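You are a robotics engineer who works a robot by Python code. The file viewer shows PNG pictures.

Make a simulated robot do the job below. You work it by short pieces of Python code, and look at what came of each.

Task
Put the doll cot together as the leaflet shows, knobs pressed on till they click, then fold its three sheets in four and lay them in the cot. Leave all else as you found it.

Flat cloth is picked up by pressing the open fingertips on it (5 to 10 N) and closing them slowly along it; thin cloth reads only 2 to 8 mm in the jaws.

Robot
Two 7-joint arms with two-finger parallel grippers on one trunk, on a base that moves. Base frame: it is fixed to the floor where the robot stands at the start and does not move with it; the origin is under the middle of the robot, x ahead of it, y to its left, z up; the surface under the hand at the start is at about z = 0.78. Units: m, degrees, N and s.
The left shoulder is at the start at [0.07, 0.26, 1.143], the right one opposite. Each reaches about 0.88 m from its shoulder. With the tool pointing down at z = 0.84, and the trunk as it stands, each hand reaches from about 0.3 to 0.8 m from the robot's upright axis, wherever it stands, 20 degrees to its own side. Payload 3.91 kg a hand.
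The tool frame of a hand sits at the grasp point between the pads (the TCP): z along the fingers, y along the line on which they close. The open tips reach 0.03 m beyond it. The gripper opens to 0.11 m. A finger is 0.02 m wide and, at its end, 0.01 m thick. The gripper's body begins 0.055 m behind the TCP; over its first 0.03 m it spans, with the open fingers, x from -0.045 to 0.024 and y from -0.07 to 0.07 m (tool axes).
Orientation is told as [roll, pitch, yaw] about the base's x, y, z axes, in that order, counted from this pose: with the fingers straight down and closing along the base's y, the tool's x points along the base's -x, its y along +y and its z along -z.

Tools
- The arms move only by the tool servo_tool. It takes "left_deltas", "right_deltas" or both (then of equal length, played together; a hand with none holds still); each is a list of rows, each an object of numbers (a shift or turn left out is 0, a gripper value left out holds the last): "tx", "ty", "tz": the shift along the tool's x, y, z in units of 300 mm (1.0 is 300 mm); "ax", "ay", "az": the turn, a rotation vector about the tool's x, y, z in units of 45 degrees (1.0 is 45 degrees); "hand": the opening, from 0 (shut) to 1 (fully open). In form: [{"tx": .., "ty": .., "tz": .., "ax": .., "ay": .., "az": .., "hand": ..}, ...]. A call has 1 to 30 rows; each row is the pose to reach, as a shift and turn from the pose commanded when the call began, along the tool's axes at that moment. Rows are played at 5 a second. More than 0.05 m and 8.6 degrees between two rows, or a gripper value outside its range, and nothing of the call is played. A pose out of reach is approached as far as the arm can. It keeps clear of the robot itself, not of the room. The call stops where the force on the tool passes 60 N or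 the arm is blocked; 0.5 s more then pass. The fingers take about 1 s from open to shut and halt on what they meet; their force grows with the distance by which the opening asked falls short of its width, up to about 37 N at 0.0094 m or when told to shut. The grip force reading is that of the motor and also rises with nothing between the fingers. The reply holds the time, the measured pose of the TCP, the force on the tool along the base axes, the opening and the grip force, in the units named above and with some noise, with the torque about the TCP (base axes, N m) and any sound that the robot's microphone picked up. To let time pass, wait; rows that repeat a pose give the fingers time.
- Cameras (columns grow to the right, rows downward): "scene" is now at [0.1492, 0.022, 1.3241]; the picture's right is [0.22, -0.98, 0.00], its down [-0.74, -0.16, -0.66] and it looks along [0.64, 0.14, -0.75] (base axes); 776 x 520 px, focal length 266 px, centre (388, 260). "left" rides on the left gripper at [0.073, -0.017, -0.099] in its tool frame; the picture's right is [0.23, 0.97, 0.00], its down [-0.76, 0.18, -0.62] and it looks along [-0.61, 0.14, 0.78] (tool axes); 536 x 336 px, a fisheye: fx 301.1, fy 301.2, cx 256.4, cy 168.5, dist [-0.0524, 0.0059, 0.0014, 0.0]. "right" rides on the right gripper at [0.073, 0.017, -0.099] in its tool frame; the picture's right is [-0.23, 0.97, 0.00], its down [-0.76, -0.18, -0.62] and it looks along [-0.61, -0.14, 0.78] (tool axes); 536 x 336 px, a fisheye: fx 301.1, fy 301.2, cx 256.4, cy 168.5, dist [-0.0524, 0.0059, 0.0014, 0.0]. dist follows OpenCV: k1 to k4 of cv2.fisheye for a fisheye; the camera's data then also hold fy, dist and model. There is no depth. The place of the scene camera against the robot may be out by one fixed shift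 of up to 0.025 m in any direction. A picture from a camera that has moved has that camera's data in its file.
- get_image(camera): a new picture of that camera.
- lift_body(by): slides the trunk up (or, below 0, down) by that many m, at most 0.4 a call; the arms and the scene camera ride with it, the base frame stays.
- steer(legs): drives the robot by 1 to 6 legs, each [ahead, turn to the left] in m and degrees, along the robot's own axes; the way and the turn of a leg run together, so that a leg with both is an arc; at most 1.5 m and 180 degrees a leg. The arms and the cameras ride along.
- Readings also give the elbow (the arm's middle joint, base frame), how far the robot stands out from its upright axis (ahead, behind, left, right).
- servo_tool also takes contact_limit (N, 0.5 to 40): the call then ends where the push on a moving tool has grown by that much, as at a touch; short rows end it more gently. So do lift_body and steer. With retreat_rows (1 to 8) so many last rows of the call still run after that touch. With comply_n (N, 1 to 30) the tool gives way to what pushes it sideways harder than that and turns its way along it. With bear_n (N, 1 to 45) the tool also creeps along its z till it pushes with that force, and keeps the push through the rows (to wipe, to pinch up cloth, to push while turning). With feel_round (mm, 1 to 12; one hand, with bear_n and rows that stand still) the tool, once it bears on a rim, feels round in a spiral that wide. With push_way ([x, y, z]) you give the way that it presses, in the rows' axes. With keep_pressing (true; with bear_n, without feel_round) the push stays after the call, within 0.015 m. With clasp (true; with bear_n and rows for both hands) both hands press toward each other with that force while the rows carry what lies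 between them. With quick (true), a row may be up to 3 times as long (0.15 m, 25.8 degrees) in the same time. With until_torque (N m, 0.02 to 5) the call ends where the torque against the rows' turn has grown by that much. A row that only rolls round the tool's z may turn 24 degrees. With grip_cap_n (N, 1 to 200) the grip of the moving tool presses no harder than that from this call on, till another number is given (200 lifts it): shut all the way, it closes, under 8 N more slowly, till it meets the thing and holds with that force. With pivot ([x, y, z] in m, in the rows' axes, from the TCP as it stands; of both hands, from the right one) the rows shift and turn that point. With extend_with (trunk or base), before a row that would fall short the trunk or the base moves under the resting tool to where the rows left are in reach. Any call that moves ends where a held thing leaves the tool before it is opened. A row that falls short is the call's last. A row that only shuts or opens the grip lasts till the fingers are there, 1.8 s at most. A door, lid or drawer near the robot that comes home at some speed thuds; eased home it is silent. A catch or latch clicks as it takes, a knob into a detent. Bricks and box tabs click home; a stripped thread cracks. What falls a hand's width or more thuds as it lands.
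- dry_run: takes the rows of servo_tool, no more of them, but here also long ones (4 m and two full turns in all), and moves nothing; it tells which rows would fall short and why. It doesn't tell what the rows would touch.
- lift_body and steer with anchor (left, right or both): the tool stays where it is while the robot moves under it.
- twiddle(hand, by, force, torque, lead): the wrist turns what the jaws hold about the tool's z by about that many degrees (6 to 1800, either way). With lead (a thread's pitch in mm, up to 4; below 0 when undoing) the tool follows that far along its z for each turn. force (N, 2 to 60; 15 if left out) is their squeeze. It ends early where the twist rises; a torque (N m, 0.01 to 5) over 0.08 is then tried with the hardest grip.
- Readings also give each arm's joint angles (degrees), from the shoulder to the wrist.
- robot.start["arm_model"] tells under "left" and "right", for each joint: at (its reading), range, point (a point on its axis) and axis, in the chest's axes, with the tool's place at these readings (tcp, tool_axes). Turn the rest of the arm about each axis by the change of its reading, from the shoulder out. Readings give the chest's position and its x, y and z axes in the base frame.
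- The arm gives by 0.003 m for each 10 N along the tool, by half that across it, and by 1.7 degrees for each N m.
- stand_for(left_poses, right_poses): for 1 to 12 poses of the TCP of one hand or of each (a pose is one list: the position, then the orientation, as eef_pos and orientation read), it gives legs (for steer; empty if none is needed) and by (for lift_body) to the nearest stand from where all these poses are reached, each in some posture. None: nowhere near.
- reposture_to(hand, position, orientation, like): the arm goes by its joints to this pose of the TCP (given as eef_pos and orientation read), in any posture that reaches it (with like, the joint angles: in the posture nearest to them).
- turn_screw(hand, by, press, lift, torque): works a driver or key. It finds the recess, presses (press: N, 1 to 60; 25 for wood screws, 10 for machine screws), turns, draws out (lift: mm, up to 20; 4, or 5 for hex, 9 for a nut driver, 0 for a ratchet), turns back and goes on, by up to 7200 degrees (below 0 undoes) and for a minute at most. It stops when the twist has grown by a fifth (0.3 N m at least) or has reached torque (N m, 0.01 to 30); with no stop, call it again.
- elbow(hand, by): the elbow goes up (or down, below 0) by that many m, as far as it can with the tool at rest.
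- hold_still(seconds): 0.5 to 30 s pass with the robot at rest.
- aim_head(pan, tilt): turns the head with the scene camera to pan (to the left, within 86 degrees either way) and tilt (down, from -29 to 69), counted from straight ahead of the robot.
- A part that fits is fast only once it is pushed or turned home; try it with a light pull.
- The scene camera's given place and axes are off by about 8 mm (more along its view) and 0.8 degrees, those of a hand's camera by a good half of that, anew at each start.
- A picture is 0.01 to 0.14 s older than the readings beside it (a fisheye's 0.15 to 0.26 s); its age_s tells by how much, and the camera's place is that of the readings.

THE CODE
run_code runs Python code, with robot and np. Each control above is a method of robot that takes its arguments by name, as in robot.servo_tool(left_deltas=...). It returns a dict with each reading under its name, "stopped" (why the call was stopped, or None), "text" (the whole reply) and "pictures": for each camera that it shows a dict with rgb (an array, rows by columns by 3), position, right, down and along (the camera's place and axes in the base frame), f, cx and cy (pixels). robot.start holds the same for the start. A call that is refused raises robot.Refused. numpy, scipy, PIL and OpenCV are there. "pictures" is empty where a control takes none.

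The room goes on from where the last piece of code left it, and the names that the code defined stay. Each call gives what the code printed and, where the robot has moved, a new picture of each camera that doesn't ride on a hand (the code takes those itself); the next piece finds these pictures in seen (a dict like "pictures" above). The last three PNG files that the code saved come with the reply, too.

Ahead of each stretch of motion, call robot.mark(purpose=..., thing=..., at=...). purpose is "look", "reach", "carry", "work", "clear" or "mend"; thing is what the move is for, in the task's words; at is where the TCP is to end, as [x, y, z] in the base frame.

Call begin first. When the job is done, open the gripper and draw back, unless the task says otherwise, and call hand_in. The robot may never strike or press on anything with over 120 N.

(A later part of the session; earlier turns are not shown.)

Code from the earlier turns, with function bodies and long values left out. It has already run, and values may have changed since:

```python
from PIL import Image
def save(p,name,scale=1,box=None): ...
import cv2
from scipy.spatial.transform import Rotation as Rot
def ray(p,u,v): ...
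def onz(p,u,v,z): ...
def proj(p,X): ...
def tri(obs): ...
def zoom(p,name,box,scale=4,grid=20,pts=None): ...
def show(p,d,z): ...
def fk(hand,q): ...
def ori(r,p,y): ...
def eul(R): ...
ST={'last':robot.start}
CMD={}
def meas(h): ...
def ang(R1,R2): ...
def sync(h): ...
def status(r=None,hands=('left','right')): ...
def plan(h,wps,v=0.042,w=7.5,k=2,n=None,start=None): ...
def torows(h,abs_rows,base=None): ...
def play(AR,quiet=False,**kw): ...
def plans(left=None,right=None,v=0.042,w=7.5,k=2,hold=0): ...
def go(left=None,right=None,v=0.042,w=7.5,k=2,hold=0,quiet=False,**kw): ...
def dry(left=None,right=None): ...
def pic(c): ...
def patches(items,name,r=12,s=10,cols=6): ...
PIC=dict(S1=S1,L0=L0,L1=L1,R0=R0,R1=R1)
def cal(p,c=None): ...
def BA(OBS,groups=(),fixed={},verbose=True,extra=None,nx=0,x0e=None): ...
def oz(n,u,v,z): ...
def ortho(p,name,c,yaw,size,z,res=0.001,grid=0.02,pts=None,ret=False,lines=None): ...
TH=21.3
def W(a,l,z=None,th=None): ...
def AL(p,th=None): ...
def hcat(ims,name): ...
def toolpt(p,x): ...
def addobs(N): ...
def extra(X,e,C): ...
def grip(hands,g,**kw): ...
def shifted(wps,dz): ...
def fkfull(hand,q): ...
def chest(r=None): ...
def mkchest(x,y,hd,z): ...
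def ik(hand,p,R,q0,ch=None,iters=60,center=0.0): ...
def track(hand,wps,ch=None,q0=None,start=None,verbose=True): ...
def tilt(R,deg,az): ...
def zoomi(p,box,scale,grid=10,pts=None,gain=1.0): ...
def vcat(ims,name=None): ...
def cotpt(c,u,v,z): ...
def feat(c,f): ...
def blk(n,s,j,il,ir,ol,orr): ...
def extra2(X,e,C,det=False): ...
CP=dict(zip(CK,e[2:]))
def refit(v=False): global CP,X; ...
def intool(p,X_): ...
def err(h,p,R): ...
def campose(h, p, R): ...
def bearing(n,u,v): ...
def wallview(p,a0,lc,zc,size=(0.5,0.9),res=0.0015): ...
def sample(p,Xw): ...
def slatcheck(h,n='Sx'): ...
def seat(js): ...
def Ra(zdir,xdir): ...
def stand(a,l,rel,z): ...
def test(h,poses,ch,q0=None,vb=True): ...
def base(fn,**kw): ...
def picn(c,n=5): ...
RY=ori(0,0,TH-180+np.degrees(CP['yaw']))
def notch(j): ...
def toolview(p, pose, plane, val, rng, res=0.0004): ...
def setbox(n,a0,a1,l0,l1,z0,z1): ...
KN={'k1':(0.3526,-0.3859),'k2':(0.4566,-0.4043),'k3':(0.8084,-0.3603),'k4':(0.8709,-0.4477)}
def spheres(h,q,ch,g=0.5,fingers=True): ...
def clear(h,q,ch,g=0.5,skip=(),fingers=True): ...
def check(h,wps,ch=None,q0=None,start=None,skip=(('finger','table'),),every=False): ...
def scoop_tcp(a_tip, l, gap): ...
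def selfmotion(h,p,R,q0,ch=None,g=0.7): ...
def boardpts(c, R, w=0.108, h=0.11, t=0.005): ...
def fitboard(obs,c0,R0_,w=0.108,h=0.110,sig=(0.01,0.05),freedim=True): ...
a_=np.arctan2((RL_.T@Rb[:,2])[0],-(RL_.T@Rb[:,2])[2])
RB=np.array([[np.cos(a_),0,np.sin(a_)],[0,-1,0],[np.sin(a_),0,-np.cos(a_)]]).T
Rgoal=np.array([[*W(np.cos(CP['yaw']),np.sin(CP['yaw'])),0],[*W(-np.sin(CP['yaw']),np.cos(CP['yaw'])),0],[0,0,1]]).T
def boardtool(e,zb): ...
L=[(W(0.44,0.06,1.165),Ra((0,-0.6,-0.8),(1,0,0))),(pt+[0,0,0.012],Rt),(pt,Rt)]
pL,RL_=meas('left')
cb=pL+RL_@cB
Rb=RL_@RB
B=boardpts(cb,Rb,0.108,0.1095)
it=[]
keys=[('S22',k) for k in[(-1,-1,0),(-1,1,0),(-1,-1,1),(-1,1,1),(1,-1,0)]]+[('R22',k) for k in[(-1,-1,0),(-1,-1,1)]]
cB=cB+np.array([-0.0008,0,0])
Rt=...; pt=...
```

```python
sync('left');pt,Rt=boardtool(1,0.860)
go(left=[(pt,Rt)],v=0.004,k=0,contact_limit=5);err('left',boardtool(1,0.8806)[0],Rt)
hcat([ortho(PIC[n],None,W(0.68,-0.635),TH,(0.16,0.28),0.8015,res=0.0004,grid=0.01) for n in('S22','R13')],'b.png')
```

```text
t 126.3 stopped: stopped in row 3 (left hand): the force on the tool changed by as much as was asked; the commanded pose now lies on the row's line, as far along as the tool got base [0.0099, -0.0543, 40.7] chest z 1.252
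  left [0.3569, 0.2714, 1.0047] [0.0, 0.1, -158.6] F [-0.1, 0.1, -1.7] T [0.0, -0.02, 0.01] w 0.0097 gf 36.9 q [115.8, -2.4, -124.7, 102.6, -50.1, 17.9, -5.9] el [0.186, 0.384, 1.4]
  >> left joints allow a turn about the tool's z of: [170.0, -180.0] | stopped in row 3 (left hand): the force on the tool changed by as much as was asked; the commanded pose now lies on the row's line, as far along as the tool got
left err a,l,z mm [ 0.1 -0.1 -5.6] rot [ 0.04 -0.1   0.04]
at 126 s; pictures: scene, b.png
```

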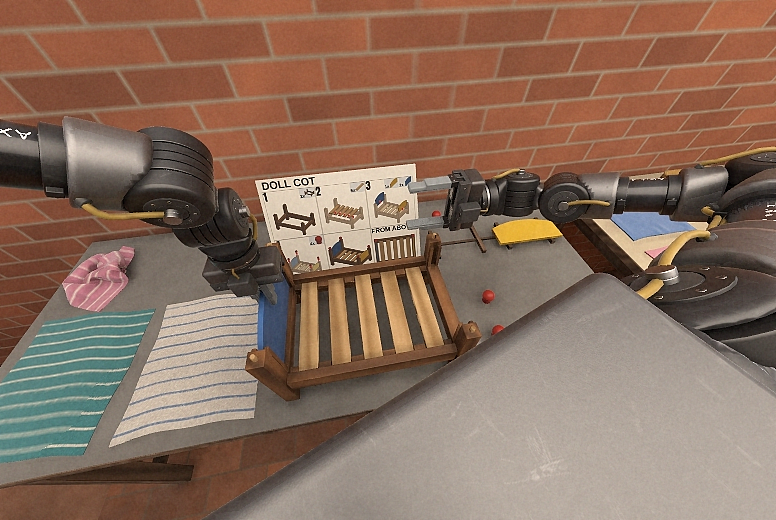

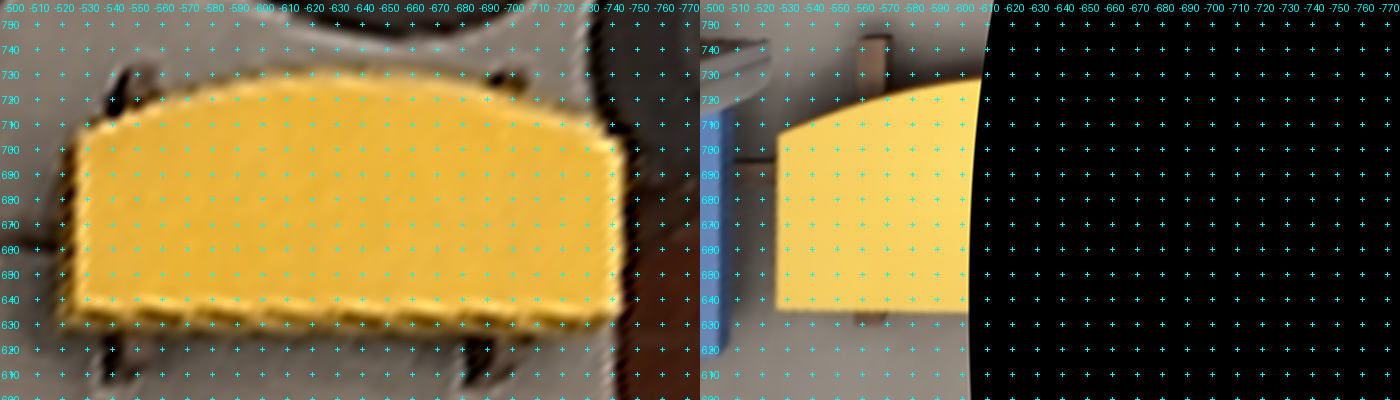

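```python
sync('left');sync('right')
robot.mark(purpose='clear',thing='blue head board',at=W(0.431,0.123,1.10).tolist())
grip(['left'],0.3,quiet=True)
Ry_=Rot.from_euler('z',-0.6,degrees=True).as_matrix()
for ph in(20,28):
    s,c=np.sin(np.radians(ph)),np.cos(np.radians(ph))
    RYl=Ry_@Ra((0,-s,-c),(0,-1,0));zt=0.7835+0.03*c+0.0107*s
    pY=W(0.6825,-0.6335+(zt-0.7965)*s/c,zt)
    R=[(W(0.52,-0.36,1.10),Ra((0.5,0.6,-0.6),(1,-0.6,0))),(W(0.62,-0.54,0.98),Ra((0.25,0,-1),(0.2,-1,0)),1.0),(pY+W(0,0.012,0.06),RYl),(pY,RYl)]
    check('right',R);dry(right=R)
```

```text
right min clearance ((0.076, 'block', 'table'), 21) worst ik 0.0 end (0.076, 'block', 'table') [ 59.  49. -36.   7. -54. -45. -47.]
22 rows: every row is in reach
right min clearance ((0.068, 'block', 'table'), 22) worst ik 0.0 end (0.068, 'block', 'table') [ 63.  45. -70.   7. -60. -29. -25.]
23 rows: every row is in reach
at 127 s; pictures: scene
```

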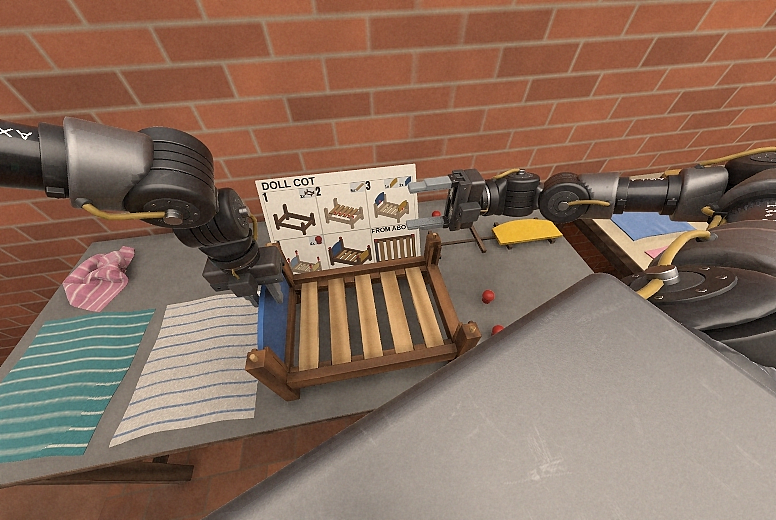

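```python
ph=20;s,c=np.sin(np.radians(ph)),np.cos(np.radians(ph))
RYl=Ry_@Ra((0,-s,-c),(0,-1,0));zt=0.7835+0.03*c+0.0107*s
pY=W(0.6825,-0.6335+(zt-0.7965)*s/c,zt)
R=[(W(0.52,-0.36,1.10),Ra((0.5,0.6,-0.6),(1,-0.6,0))),(W(0.62,-0.54,0.98),Ra((0.25,0,-1),(0.2,-1,0)),1.0),(pY+W(0,0.012,0.055),RYl)]
L=[(W(0.431,0.123,1.07),None,0.4),(W(0.42,0.19,1.10),RY,0.5)]
robot.mark(purpose='reach',thing='yellow foot board',at=pY.tolist())
go(left=L,right=R);err('right',R[-1][0],RYl)
PIC['R23']=picn('right',4);PIC['S23']=picn('scene',4)
save(PIC['R23'],'r.png',2);ortho(PIC['R23'],'b.png',W(0.68,-0.635),TH,(0.16,0.3),0.8015,res=0.0003,grid=0.01)
```

```text
t 131.5 stopped: None base [0.0099, -0.0543, 40.7] chest z 1.2526
  left [0.323, 0.3296, 1.0998] [0.0, -0.3, -158.7] F [-0.2, -0.3, 0.1] T [0.05, -0.03, 0.0] w 0.0546 gf 0.1 q [127.3, 8.1, -124.0, 107.2, -52.9, 27.8, -12.4] el [0.114, 0.413, 1.468]
  right [0.8584, -0.3252, 0.8706] [0.3, 19.8, 110.7] F [-0.6, 0.3, -1.1] T [-0.05, -0.12, -0.02] w 0.1076 gf 0.0 q [70.3, 53.5, -76.6, 21.9, -73.8, -21.2, -14.1] el [0.601, -0.268, 1.175]
  >> left joints allow a turn about the tool's z of: [160.0, -190.0] | right joints allow a turn about the tool's z of: [200.0, -190.0]
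right err a,l,z mm [-0.9 -0.2  0.2] rot [ 0.09  0.33 -0.1 ]
at 132 s; pictures: scene, r.png, b.png
```

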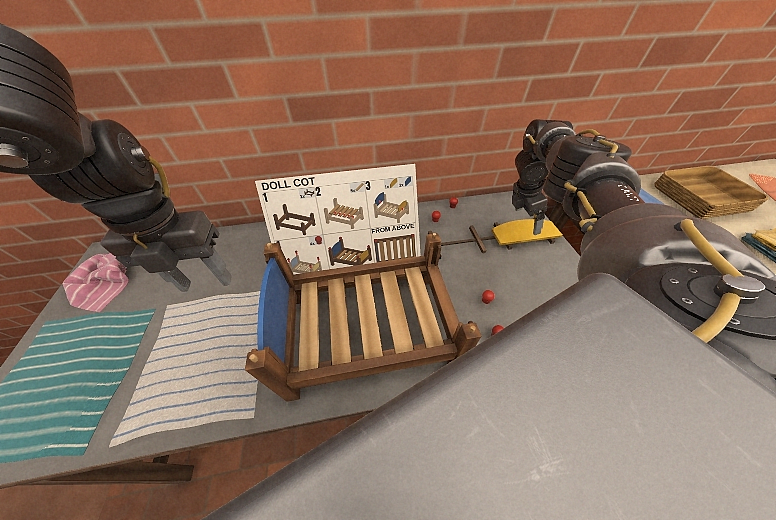

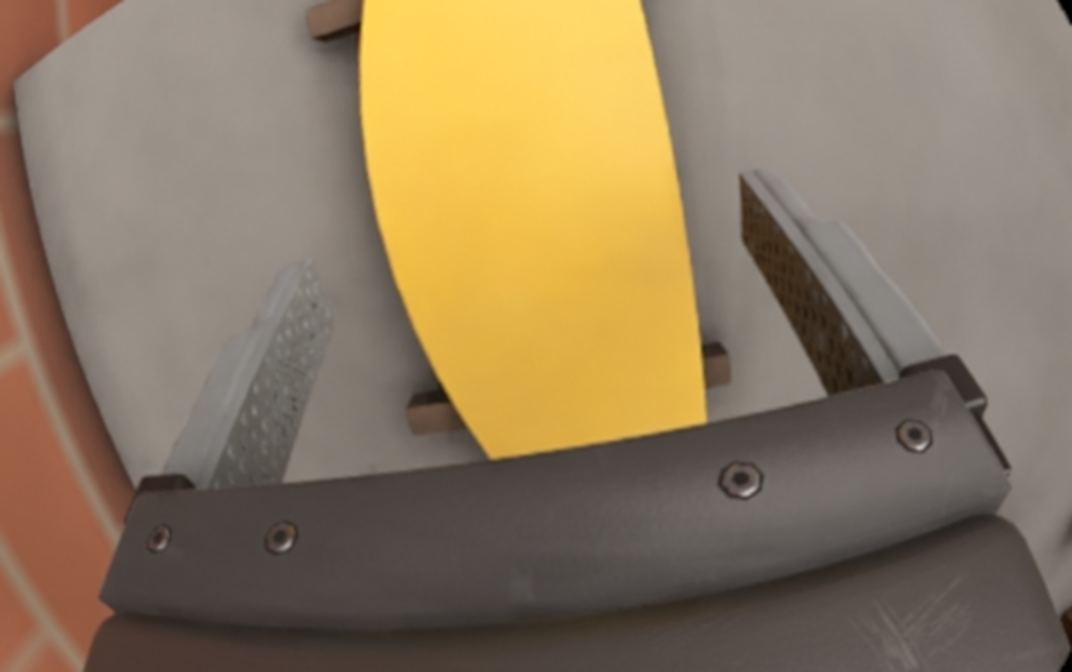

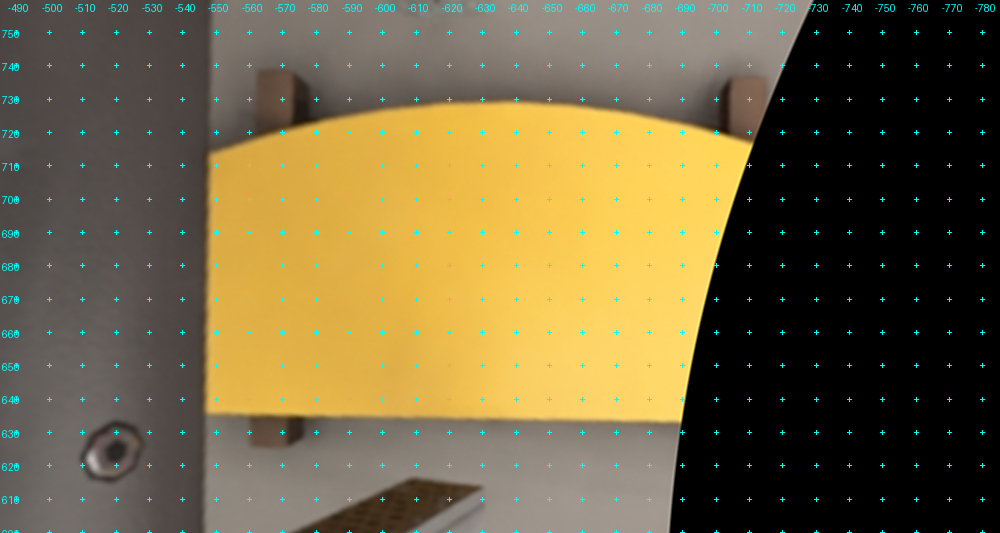

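```python
sync('right');Ry_=Rot.from_euler('z',-1.1,degrees=True).as_matrix();RYl=Ry_@Ra((0,-s,-c),(0,-1,0))
pY=W(0.6822,-0.6343+(zt-0.7965)*s/c,zt)
dry(right=[(pY,RYl)])
go(right=[(pY+[0,0,0.025],RYl,1.0),(pY,RYl)],v=0.015,k=1.5);err('right',pY,RYl)
f=ST['last']['right_wrist_force']
if np.linalg.norm(f)<4:
    grip(['right'],0.0,grip_cap_n=200)
PIC['R24']=picn('right',4);PIC['S24']=picn('scene',4)
save(PIC['R24'],'r.png',2);hcat([ortho(PIC[n],None,W(0.68,-0.635),TH,(0.16,0.28),0.8015,res=0.0004,grid=0.01) for n in('S24','R24')],'b.png')
```

```text
4 rows: every row is in reach
t 133.5 stopped: None base [0.0099, -0.0543, 40.7] chest z 1.2517
  right [0.8644, -0.3361, 0.8152] [-0.3, 20.2, 110.2] F [-0.6, 0.2, -0.7] T [-0.03, -0.11, -0.03] w 0.1076 gf 0.0 q [60.8, 47.9, -38.0, 4.0, -53.0, -43.8, -47.9] el [0.596, -0.248, 1.142]
  >> right joints allow a turn about the tool's z of: [220.0, -120.0]
right err a,l,z mm [ 1.1  0.3 -0.2] rot [-0.09 -0.33  0.1 ]
t 134.5 stopped: None base [0.0099, -0.0543, 40.7] chest z 1.2517
  right [0.8648, -0.3362, 0.8159] [-0.3, 20.1, 110.2] F [-1.3, 0.2, 0.4] T [-0.04, -0.11, -0.04] w 0.094 gf 36.9 q [60.8, 47.8, -37.2, 3.8, -52.5, -44.4, -48.7] el [0.596, -0.248, 1.142]
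  >> right joints allow a turn about the tool's z of: [220.0, -120.0]
at 135 s; pictures: scene, r.png, b.png
```

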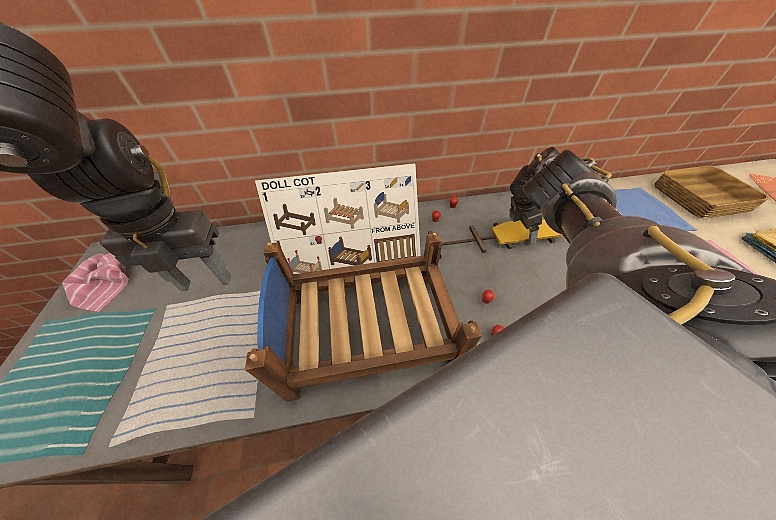

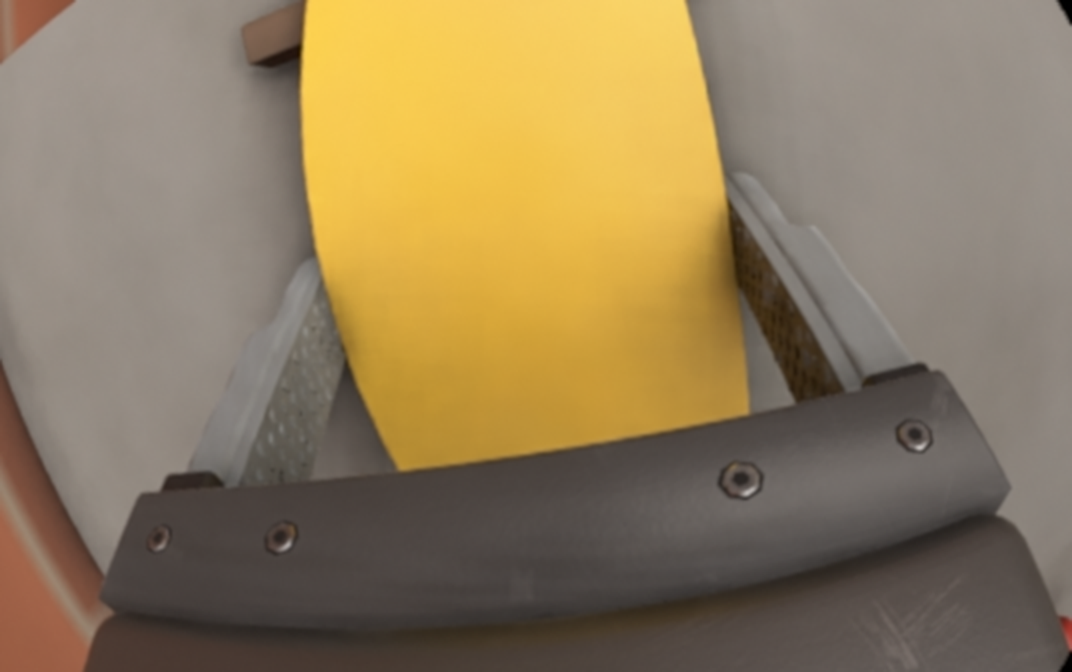

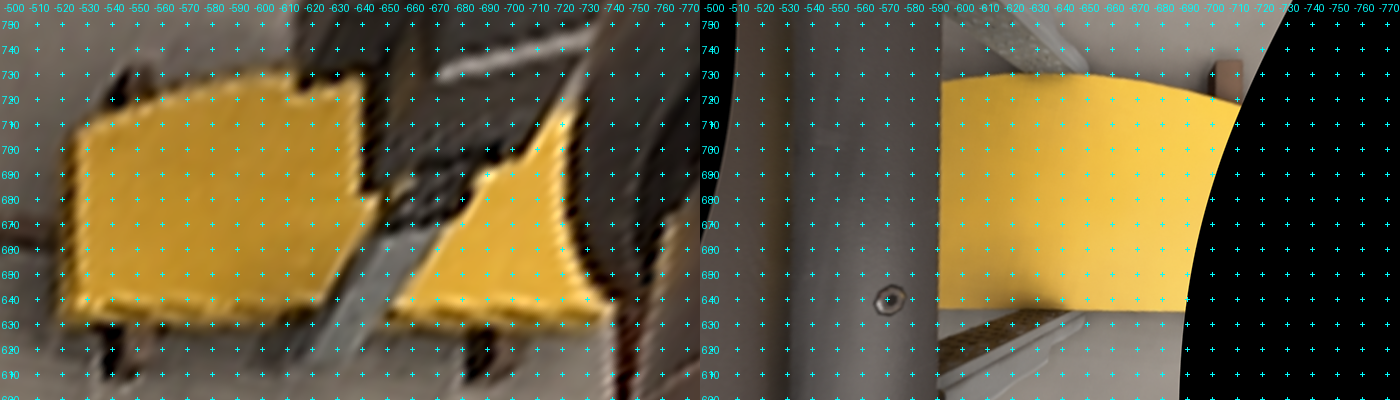

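```python
sync('right');pR,RR_=meas('right')
Rz_=Rot.from_euler('z',-0.8,degrees=True).as_matrix()
Rb=Rz_@np.array([W(0,-1,0),[0,0,-1],W(1,0,0)]).T;cb=W(0.6358,-0.6343,0.7965)
cB=RR_.T@(cb-pR);RB=RR_.T@Rb;print(cB,RB)
pt,Rt=boardtool(-1,0.980)
R=[(pR+W(-0.008,0.01,0.07),),(W(0.58,-0.52,1.0),Ra((1,0,-0.9),(0,-1,0.3))),(W(0.47,-0.38,1.045),Ra((0.7,0.7,-0.1),(1,-1,0))),(pt+[0,0,0.012],Rt),(pt,Rt)]
check('right',R+[boardtool(-1,0.886)]);dry(right=R+[boardtool(-1,0.886)])
lo=[]
for p,Rr,g in plan('right',R,v=0.035,w=6.5):
    B=np.array([AL(x) for x in boardpts(p+Rr@cB,Rr@RB,0.108,0.08).values()]);lo.append((round(B[:,1].max(),3),round(B[:,2].min(),3)))
print([(float(a),float(b)) for a,b in lo])
```

```text
[0.0007 0.0478 0.0207] [[ 0.9391 -0.3437 -0.0049]
 [-0.0034  0.0049 -1.    ]
 [ 0.3437  0.9391  0.0034]]
right min clearance ((0.038, 'finger', 'cot'), 23) worst ik 0.0 end (0.038, 'finger', 'cot') [ 17.  81. -93. 114.  48.  34. -39.]
24 rows: every row is in reach
[(-0.525, 0.801), (-0.521, 0.825), (-0.515, 0.852), (-0.504, 0.867), (-0.49, 0.875), (-0.477, 0.883), (-0.463, 0.892), (-0.451, 0.902), (-0.438, 0.913), (-0.426, 0.925), (-0.413, 0.936), (-0.399, 0.942), (-0.385, 0.945), (-0.372, 0.949), (-0.36, 0.954), (-0.348, 0.96), (-0.338, 0.967), (-0.328, 0.976), (-0.318, 0.985), (-0.306, 0.99), (-0.291, 0.991), (-0.276, 0.991), (-0.262, 0.99), (-0.253, 0.985), (-0.251, 0.98)]
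at 135 s; pictures: scene
```

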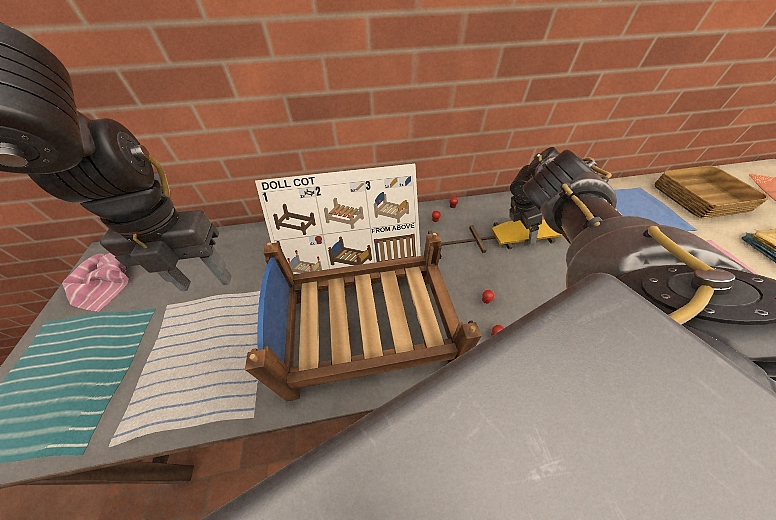

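```python
robot.mark(purpose='carry',thing='yellow foot board',at=boardtool(-1,0.886)[0].tolist())
go(right=R,v=0.035,w=6.5);err('right',pt,Rt)
PIC['R25']=picn('right',4);PIC['L25']=picn('left',5);PIC['S25']=picn('scene',6)
pR,RR_=meas('right');cb=pR+RR_@cB;Rb=RR_@RB
B=boardpts(cb,Rb,0.108,0.070);it=[]
keys=[('S25',k) for k in[(-1,-1,0),(-1,1,0),(-1,-1,1),(-1,1,1),(1,1,0),(1,1,1),(1,-1,1)]]+[('L25',k) for k in[(-1,1,0),(-1,1,1),(1,1,0),(1,1,1)]]
for n,k in keys: it.append((f'{n}{k}',PIC[n],*proj(cal(PIC[n]),B[k])))
for n,f in[('S25',('t',-1,-1,-1,1)),('S25',('t',1,-1,-1,1)),('L25',('t',-1,-1,-1,1)),('L25',('t',1,-1,1,1))]: it.append((str(f),PIC[n],*proj(cal(PIC[n]),feat(CP,f))))
patches(it,'a.png',r=12,s=10,cols=5)
hcat([Image.fromarray(PIC['L25']['rgb']).resize((804,504)),Image.fromarray(PIC['R25']['rgb']).resize((804,504))],'r.png')
```

```text
t 139.9 stopped: None base [0.0099, -0.0543, 40.7] chest z 1.2515
  right [0.4947, -0.1034, 1.0267] [-90.2, -0.2, -178.6] F [-0.2, -0.7, -0.6] T [-0.13, 0.02, -0.01] w 0.094 gf 36.9 q [22.6, 93.5, -91.6, 128.7, 43.1, 30.3, -38.3] el [0.484, -0.492, 1.244]
  >> right joints allow a turn about the tool's z of: [210.0, -130.0]
right err a,l,z mm [-0.3 -0.3 -1. ] rot [ 0.   -0.08  0.14]
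at 140 s; pictures: scene, a.png, r.png
```

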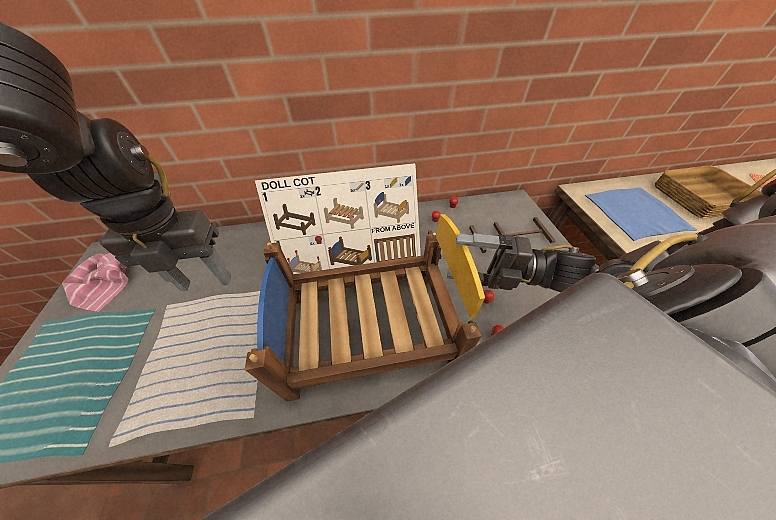

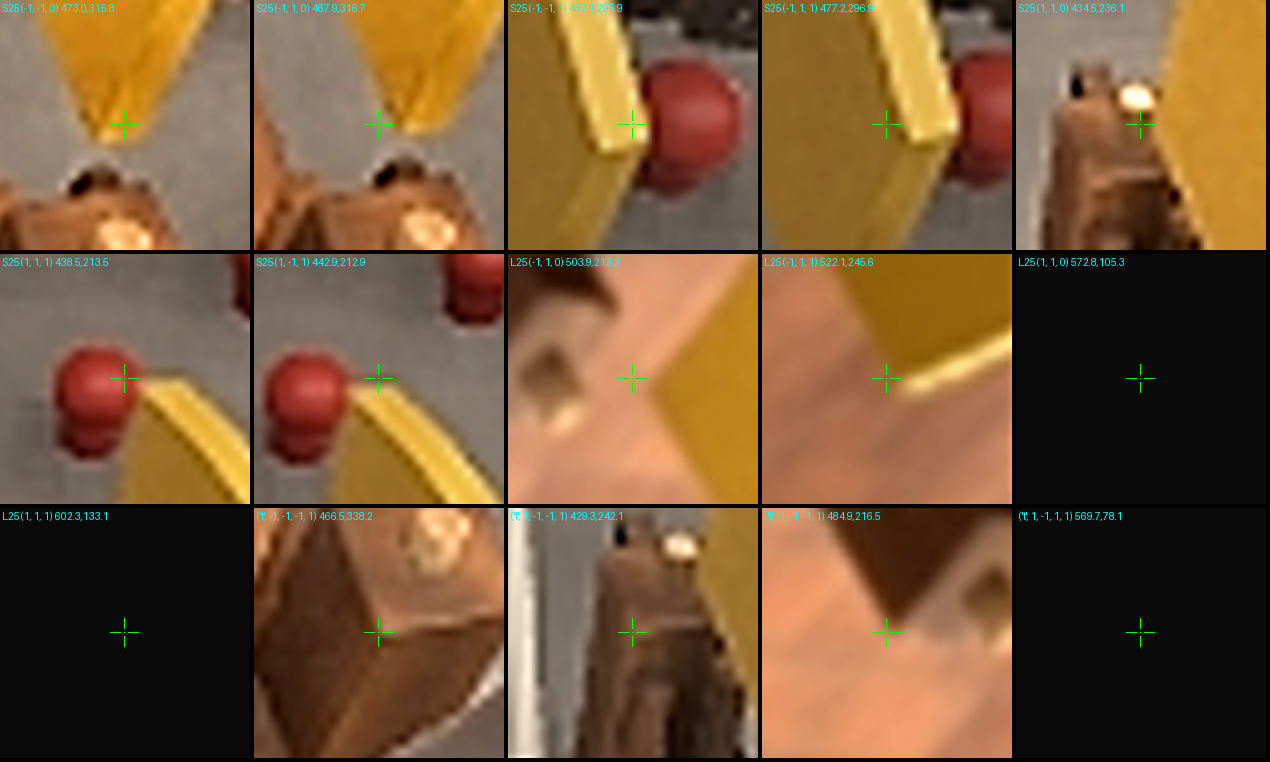

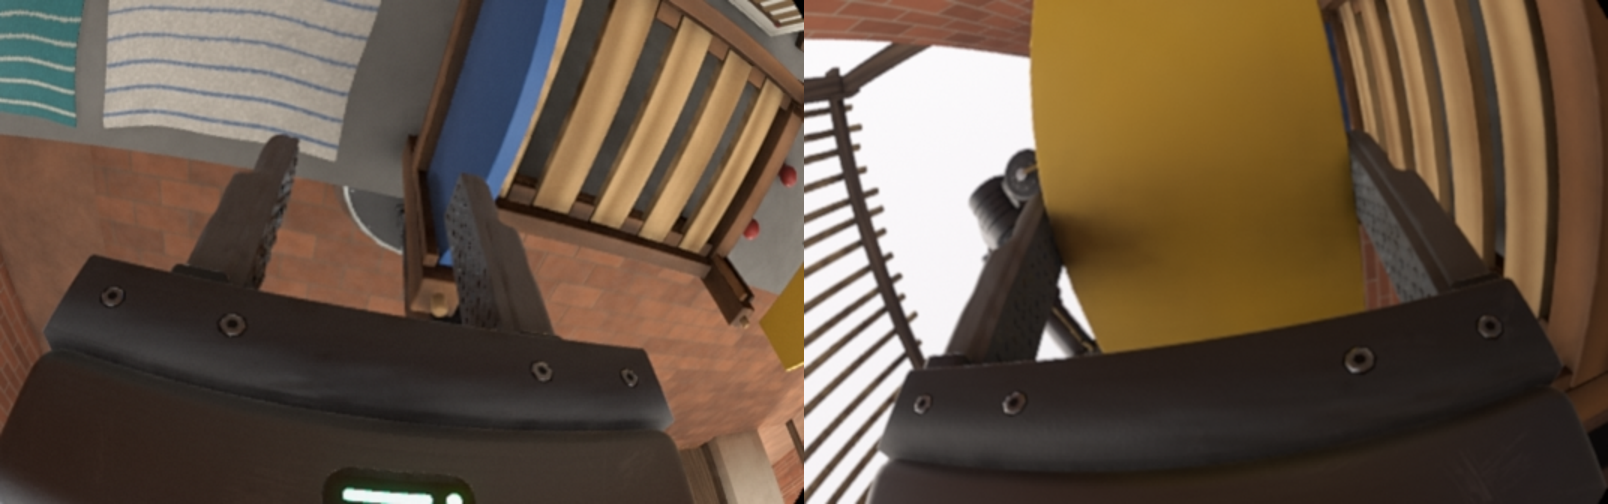

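```python
d=[(1.5,1.7),(2.3,1.0),(1.6,1.8),(2.5,1.9),(1.6,0.3),(1.6,0.3),(1.5,0.3),(1.7,1.4),(1.2,0.9)]
obs=[(n,k,i[2]+e[0]-(0.5 if n[0]=='S' else 0.8),i[3]+e[1]-(-0.2 if n[0]=='S' else 0.2)) for (n,k),i,e in zip(keys,it,d)]
cb2,Rb2=fitboard(obs,cb,Rb,0.108,0.070,sig=((0.004,0.004,0.001),(0.01,0.004,0.02)),freedim=False)
cB=RR_.T@(cb2-pR);RB=RR_.T@Rb2
sync('right');pt,Rt=boardtool(-1,0.962)
go(right=[(pt+[0,0,0.008],Rt),(pt,Rt)],v=0.008,k=1,contact_limit=4,quiet=True);err('right',pt,Rt)
if not ST['last']['stopped']:
    sync('right');pt,Rt=boardtool(-1,0.880)
    go(right=[(pt,Rt)],v=0.005,k=0,contact_limit=4);err('right',boardtool(-1,0.875)[0],Rt)
PIC['L26']=picn('left',3);PIC['S26']=picn('scene',4);PIC['R26']=picn('right',2)
zoom(PIC['S26'],'s.png',(400,200,560,380),6,grid=0);save(PIC['R26'],'r.png',2)
```

```text
shift [-3.  -1.6 -0.1] turn [-0.06 -0.16  0.02] w,h 0.108 0.07 res [ 0.7 -0.9 -0.7  0.3  0.8 -0.7 -0.7 -0.9 -0.1  0.4  0.   0.5  0.2  0.4
 -1.3 -0.  -1.2  0.4]
right err a,l,z mm [ 0.5 -0.1 -0.5] rot [ 0.01 -0.25  0.15]
t 145.1 stopped: stopped in row 17 (right hand): the force on the tool changed by as much as was asked; the commanded pose now lies on the row's line, as far along as the tool got base [0.0099, -0.0543, 40.7] chest z 1.2514
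  right [0.496, -0.1006, 0.9369] [-90.2, -0.5, -178.8] F [-0.3, 0.0, 0.7] T [-0.09, 0.01, -0.03] w 0.094 gf 36.9 q [18.0, 81.2, -93.2, 114.9, 48.1, 33.3, -39.1] el [0.495, -0.469, 1.167]
  >> right joints allow a turn about the tool's z of: [210.0, -130.0] | stopped in row 17 (right hand): the force on the tool changed by as much as was asked; the commanded pose now lies on the row's line, as far along as the tool got
right err a,l,z mm [-1.2  0.3 14.1] rot [ 0.    0.05 -0.05]
at 145 s; pictures: scene, s.png, r.png
```

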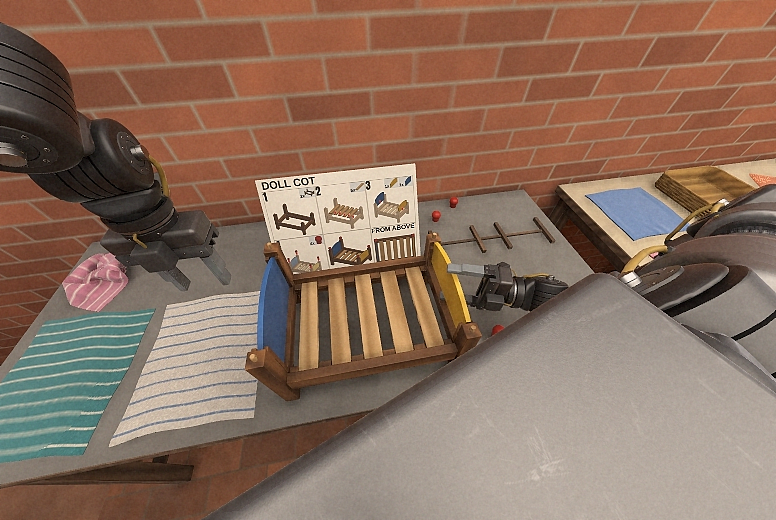

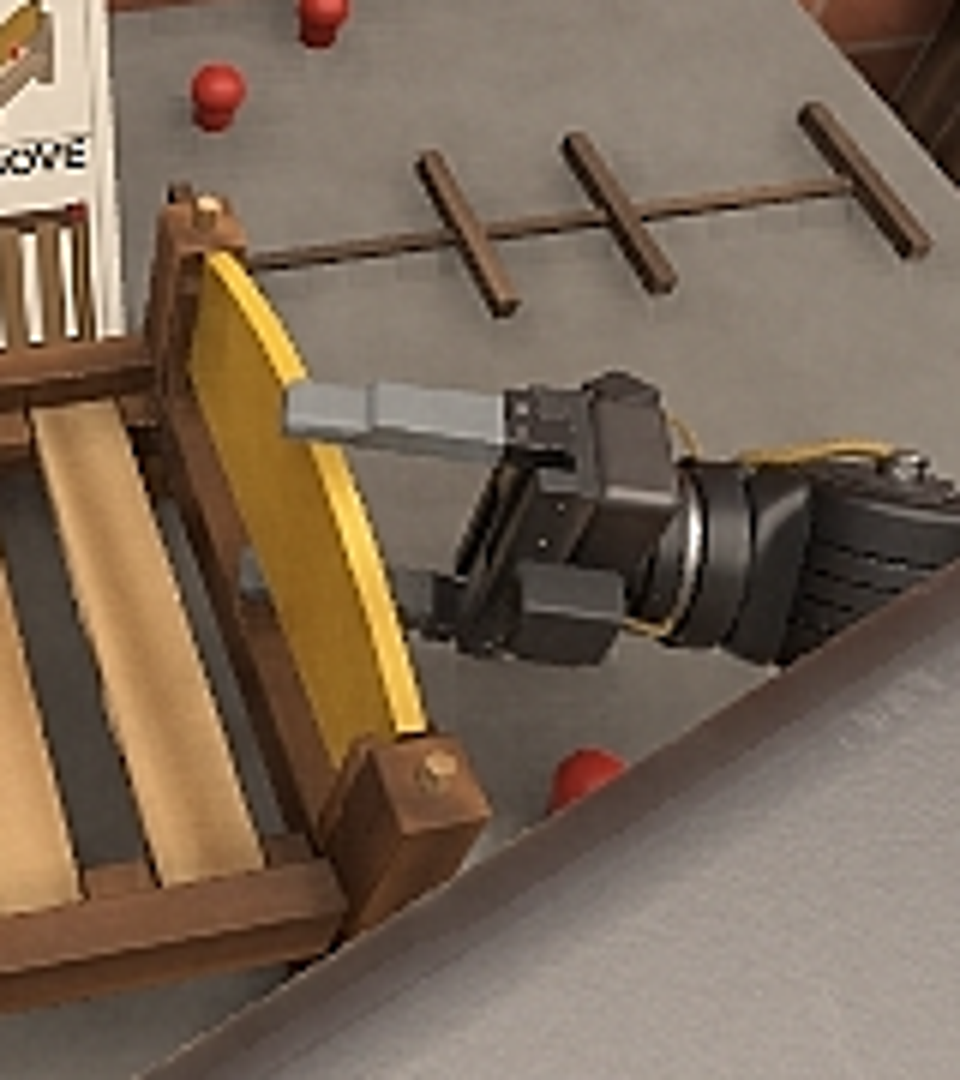

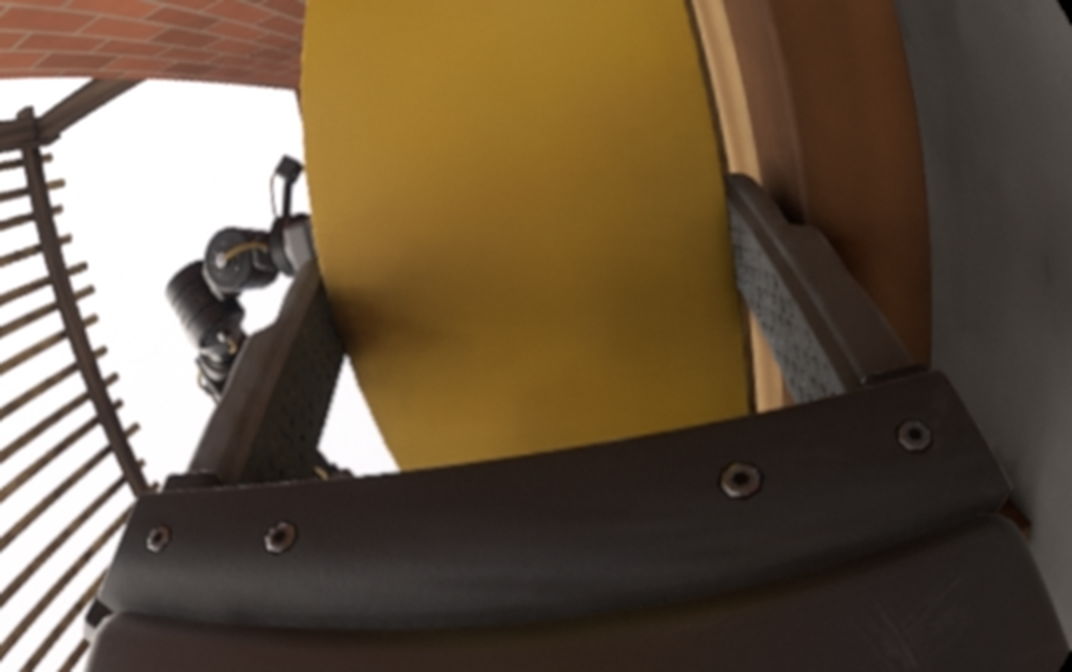

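```python
sync('right');p,Rr,_=CMD['right'];zb=Rr[:,2]
robot.mark(purpose='clear',thing='yellow foot board',at=(p-0.07*zb).tolist())
rows=[(p+[0,0,.002],Rr,0.85),(p+[0,0,.004],Rr,0.90),(p+[0,0,.005],Rr,0.93),(p+[0,0,.005],Rr,0.93),(p+[0,0,.005],Rr,0.93)]
rows+=[(p+[0,0,.005]-zb*d,Rr,0.93) for d in(.004,.010,.018,.028,.042,.056,.065)]
play({'right':rows})
PIC['L27']=picn('left',4);PIC['S27']=picn('scene',5);PIC['R27']=picn('right',3)
zoom(PIC['S27'],'s.png',(400,200,560,380),6,grid=0);save(PIC['R27'],'r.png',2)
```

```text
t 147.9 stopped: None base [0.0099, -0.0543, 40.7] chest z 1.2515
  right [0.4971, -0.1653, 0.9419] [-90.0, -0.6, -178.8] F [-0.5, -0.5, 0.4] T [-0.09, 0.02, -0.04] w 0.1022 gf 0.1 q [12.0, 85.7, -95.5, 110.8, 58.5, 41.6, -33.7] el [0.487, -0.484, 1.193]
  >> right joints allow a turn about the tool's z of: [200.0, -130.0]
at 148 s; pictures: scene, s.png, r.png
```

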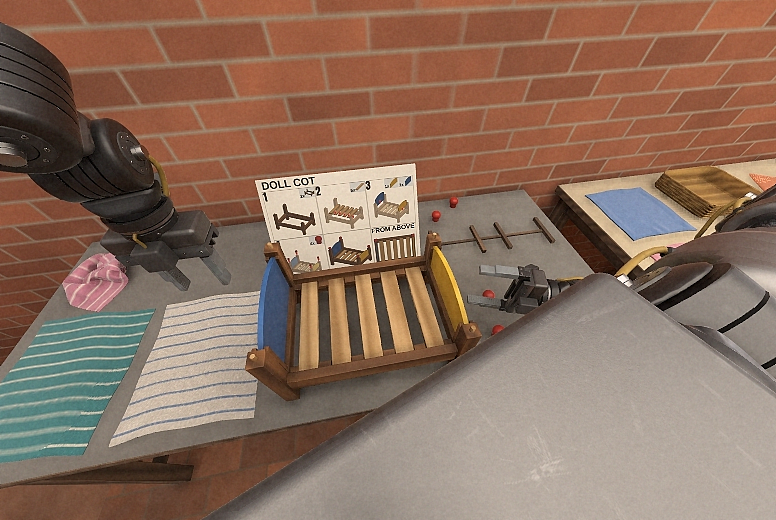

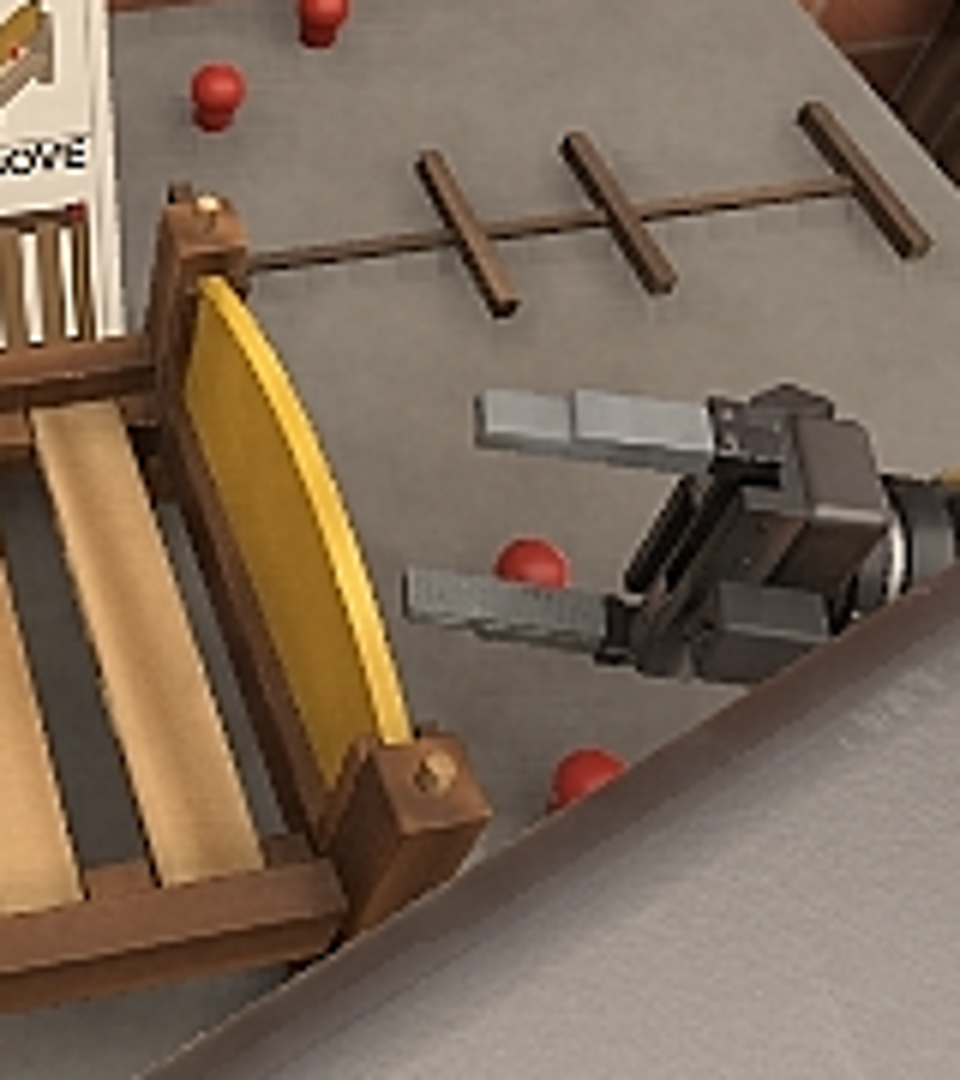

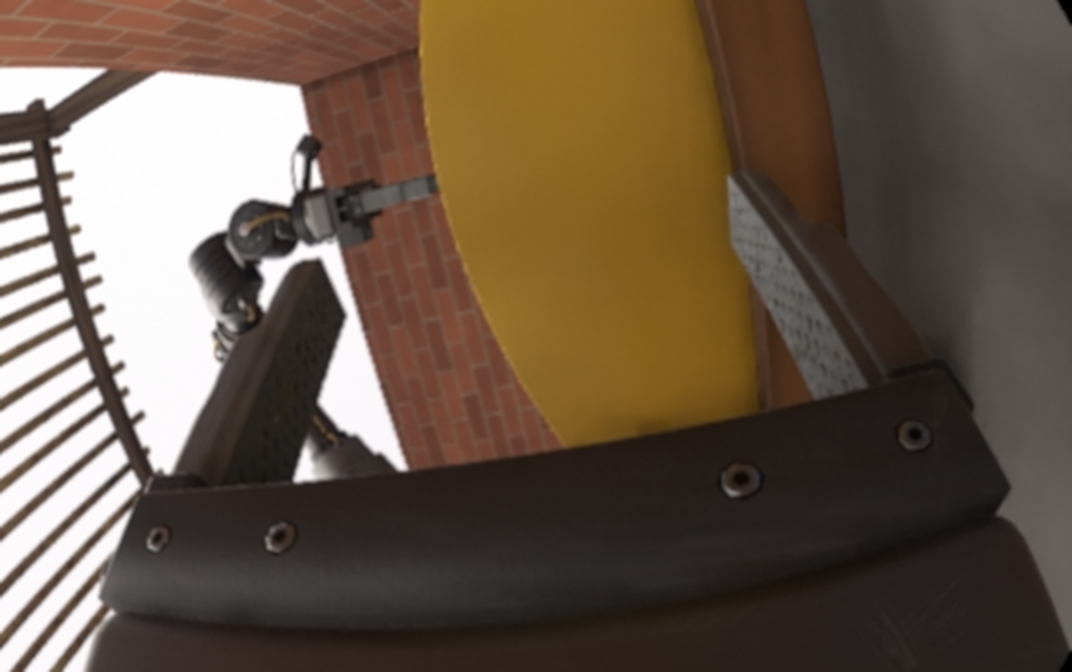

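```python
def rays(p,uv): return np.array([ray(p,u,v)[1] for u,v in uv])
def ballfit(p,X0,rad=0.0155,tol=0.7,dbg=None):
    q=cal(p);im=np.array(p['rgb']).astype(float);red=(im[...,0]-np.maximum(im[...,1],im[...,2]))/(im[...,0]+12)
    red=cv2.GaussianBlur(red,(0,0),0.6)
    u0=proj(q,X0);dist=np.linalg.norm(X0-q['position']);rp=q['f']*rad/dist
    from scipy.ndimage import map_coordinates
    P_=[]
    for t in np.linspace(0,2*np.pi,90,endpoint=False):
        s_=np.arange(0.45*rp,1.6*rp,0.25);xy=u0[:,None]+np.array([[np.cos(t)],[np.sin(t)]])*s_
        if xy[0].min()<0 or xy[1].min()<0 or xy[0].max()>im.shape[1]-1 or xy[1].max()>im.shape[0]-1: continue
        v=map_coordinates(red,xy[::-1],order=1);g=np.diff(v);i=np.argmin(g)
        if v[:i+1].max()>0.45 and v[i:].min()<0.4 and g[i]<-0.008: P_.append((xy[:,i]+xy[:,i+1])/2)
    P_=np.array(P_);Dn=rays(q,P_);best=None;rng=np.random.default_rng(0)
    for _ in range(400):
        A=Dn[rng.choice(len(Dn),3,replace=False)]
        try: n=np.linalg.solve(A,np.ones(3))
        except: continue
        al=np.arccos(min(1,1/np.linalg.norm(n)));n/=np.linalg.norm(n)
        if abs(al*dist/rad-1)>0.15: continue
        m=np.abs(np.arccos(np.clip(Dn@n,-1,1))-al)*q['f']<tol
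        if best is None or m.sum()>best.sum(): best=m
    n=np.linalg.lstsq(Dn[best],np.ones(best.sum()),rcond=None)[0];al=np.arccos(1/np.linalg.norm(n));n/=np.linalg.norm(n)
    return q['position'],n,al,int(best.sum())
def knobxy(p,X0,z=0.8015):
    o,n,al,k=ballfit(p,np.array(X0));X_=o+n*(z-o[2])/n[2];return X_,np.linalg.norm(X_-o)*np.sin(al),k
for n,k in[('R7','k1'),('R7','k2'),('R5','k1'),('R12','k3'),('R12','k4'),('R13','k4'),('R12','k2'),('R12','k1')]:
    X_,r_,c_=knobxy(PIC[n],W(*KN[k],0.8015));print(n,k,AL(X_),round(r_,4),c_)
def Rk(az,t):  # fingers lean by t toward table azimuth az; camera on top
    a_,t_=np.radians(az),np.radians(t);return Ra((np.cos(a_)*np.sin(t_),np.sin(a_)*np.sin(t_),-np.cos(t_)),(np.cos(a_)*np.cos(t_),np.sin(a_)*np.cos(t_),np.sin(t_)))
DB=0.018
def ktcp(X_,R): return np.array(X_)-DB*R[:,2]
POST={'NL':(-1,1),'FL':(1,1),'NR':(-1,-1),'FR':(1,-1)}
def posttop(n):
    s_,e=POST[n];return cotpt(CP,s_*CP['Wa'],e*CP['Ll'],CP['zh' if e>0 else 'zf'])
setbox('blue',.32,.54,.118,.128,.88,1.01);setbox('yellow',.32,.54,-.261,-.251,.88,.97)
def kseq(k,az,t,post,az2):
    R1=Rk(az,t);R2=Rk(az2,t);X_=W(*KN[k],0.8015);Y=posttop(post)+[0,0,0.022]
    return [(k+'hov',ktcp(X_,R1)+[0,0,.08],R1),(k,ktcp(X_,R1),R1),('up',ktcp(X_,R1)+[0,0,.1],R1),(post+'hov',ktcp(Y,R2)+[0,0,.05],R2),(post,ktcp(Y,R2),R2),('up',ktcp(Y,R2)+[0,0,.06],R2)]
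for cz in(1.25,1.18):
    print(cz);test('right',kseq('k3',-8,32,'FR',20)+kseq('k4',-13,50,'FL',45),(chest()[0]*[1,1,0]+[0,0,cz],chest()[1]))
```

```text
R7 k1 [ 0.3535 -0.3867  0.8015] 0.016 80
R7 k2 [ 0.4567 -0.4046  0.8015] 0.0161 90
R5 k1 [ 0.3529 -0.3853  0.8015] 0.0155 71
R12 k3 [ 0.8078 -0.3627  0.8015] 0.0161 75
R12 k4 [ 0.8701 -0.4493  0.8015] 0.0162 80
R13 k4 [ 0.871  -0.4483  0.8015] 0.016 69
R12 k2 [ 0.4577 -0.406   0.8015] 0.0155 71
R12 k1 [ 0.3542 -0.3877  0.8015] 0.0151 74
1.25
k3hov      [ 65.  53. -68.  65. -55. -31. -65.] end 0.0 0.0 worst 0.0 elbow [ 0.46 -0.47  1.15]
k3         [ 58.  48. -71.  56. -42. -28. -71.] end 0.0 0.0 worst 0.0 elbow [ 0.46 -0.45  1.11]
up         [ 66.  53. -67.  67. -58. -32. -64.] end 0.0 0.0 worst 0.0 elbow [ 0.46 -0.47  1.16]
FRhov      [ 95.  68. -88. 139. -82. -24. -21.] end 0.0 0.0 worst 0.0 elbow [ 0.42 -0.54  1.27]
FR         [ 88.  69. -93. 136. -73. -33. -27.] end 0.0 0.0 worst 0.0 elbow [ 0.42 -0.54  1.24]
up         [101.  68. -94. 140. -80. -22. -21.] end 0.0 0.0 worst 0.0 elbow [ 0.42 -0.54  1.28]
k4hov      [ 69.  55. -92.  56. -23. -25. -66.] end 0.0 0.0 worst 0.0 elbow [ 0.45 -0.48  1.16]
k4         [ 60.  46. -91.  40. -13. -18. -69.] end 0.0 0.0 worst 0.0 elbow [ 0.46 -0.43  1.11]
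up         [ 68.  57. -86.  59. -26. -27. -69.] end 0.0 0.0 worst 0.0 elbow [ 0.45 -0.49  1.16]
FLhov      [ 94.  18. -90. 114. -69. -43. -27.] end 0.0 0.0 worst 0.0 elbow [ 0.52 -0.24  1.28]
FL         [ 88.  19. -93. 113. -61. -48. -34.] end 0.0 0.0 worst 0.0 elbow [ 0.52 -0.24  1.24]
up         [ 97.  18. -92. 114. -68. -41. -26.] end 0.0 0.0 worst 0.0 elbow [ 0.52 -0.24  1.29]
1.18
k3hov      [ 70.  54. -64.  69. -67. -33. -62.] end 0.0 0.0 worst 0.0 elbow [ 0.46 -0.47  1.11]
k3         [ 63.  52. -67.  64. -54. -31. -67.] end 0.0 0.0 worst 0.0 elbow [ 0.46 -0.46  1.08]
up         [ 74.  54. -65.  70. -69. -32. -60.] end 0.0 0.0 worst 0.0 elbow [ 0.46 -0.47  1.12]
FRhov      [ 119.   67. -101.  140.  -82.  -11.  -18.] end 0.0 0.0 worst 0.0 elbow [ 0.41 -0.54  1.26]
FR         [ 112.   67. -105.  140.  -76.  -21.  -20.] end 0.0 0.0 worst 0.0 elbow [ 0.41 -0.54  1.24]
up         [ 123.   66. -104.  140.  -81.   -9.  -18.] end 0.0 0.0 worst 0.0 elbow [ 0.4  -0.54  1.27]
k4hov      [  82.   59. -101.   64.  -31.  -26.  -60.] end 0.0 0.0 worst 0.0 elbow [ 0.45 -0.49  1.14]
k4         [ 70.  54. -98.  55. -21. -23. -63.] end 0.0 0.0 worst 0.0 elbow [ 0.46 -0.47  1.09]
up         [ 79.  60. -91.  65. -35. -28. -64.] end 0.0 0.0 worst 0.0 elbow [ 0.45 -0.5   1.14]
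FLhov      [108.  18. -94. 115. -67. -32. -21.] end 0.0 0.0 worst 0.0 elbow [ 0.51 -0.24  1.29]
FL         [103.  17. -98. 115. -63. -38. -23.] end 0.0 0.0 worst 0.0 elbow [ 0.51 -0.24  1.26]
up         [110.  18. -96. 115. -66. -30. -20.] end 0.0 0.0 worst 0.0 elbow [ 0.5  -0.24  1.31]
at 148 s; pictures: none, as the robot has not moved
```

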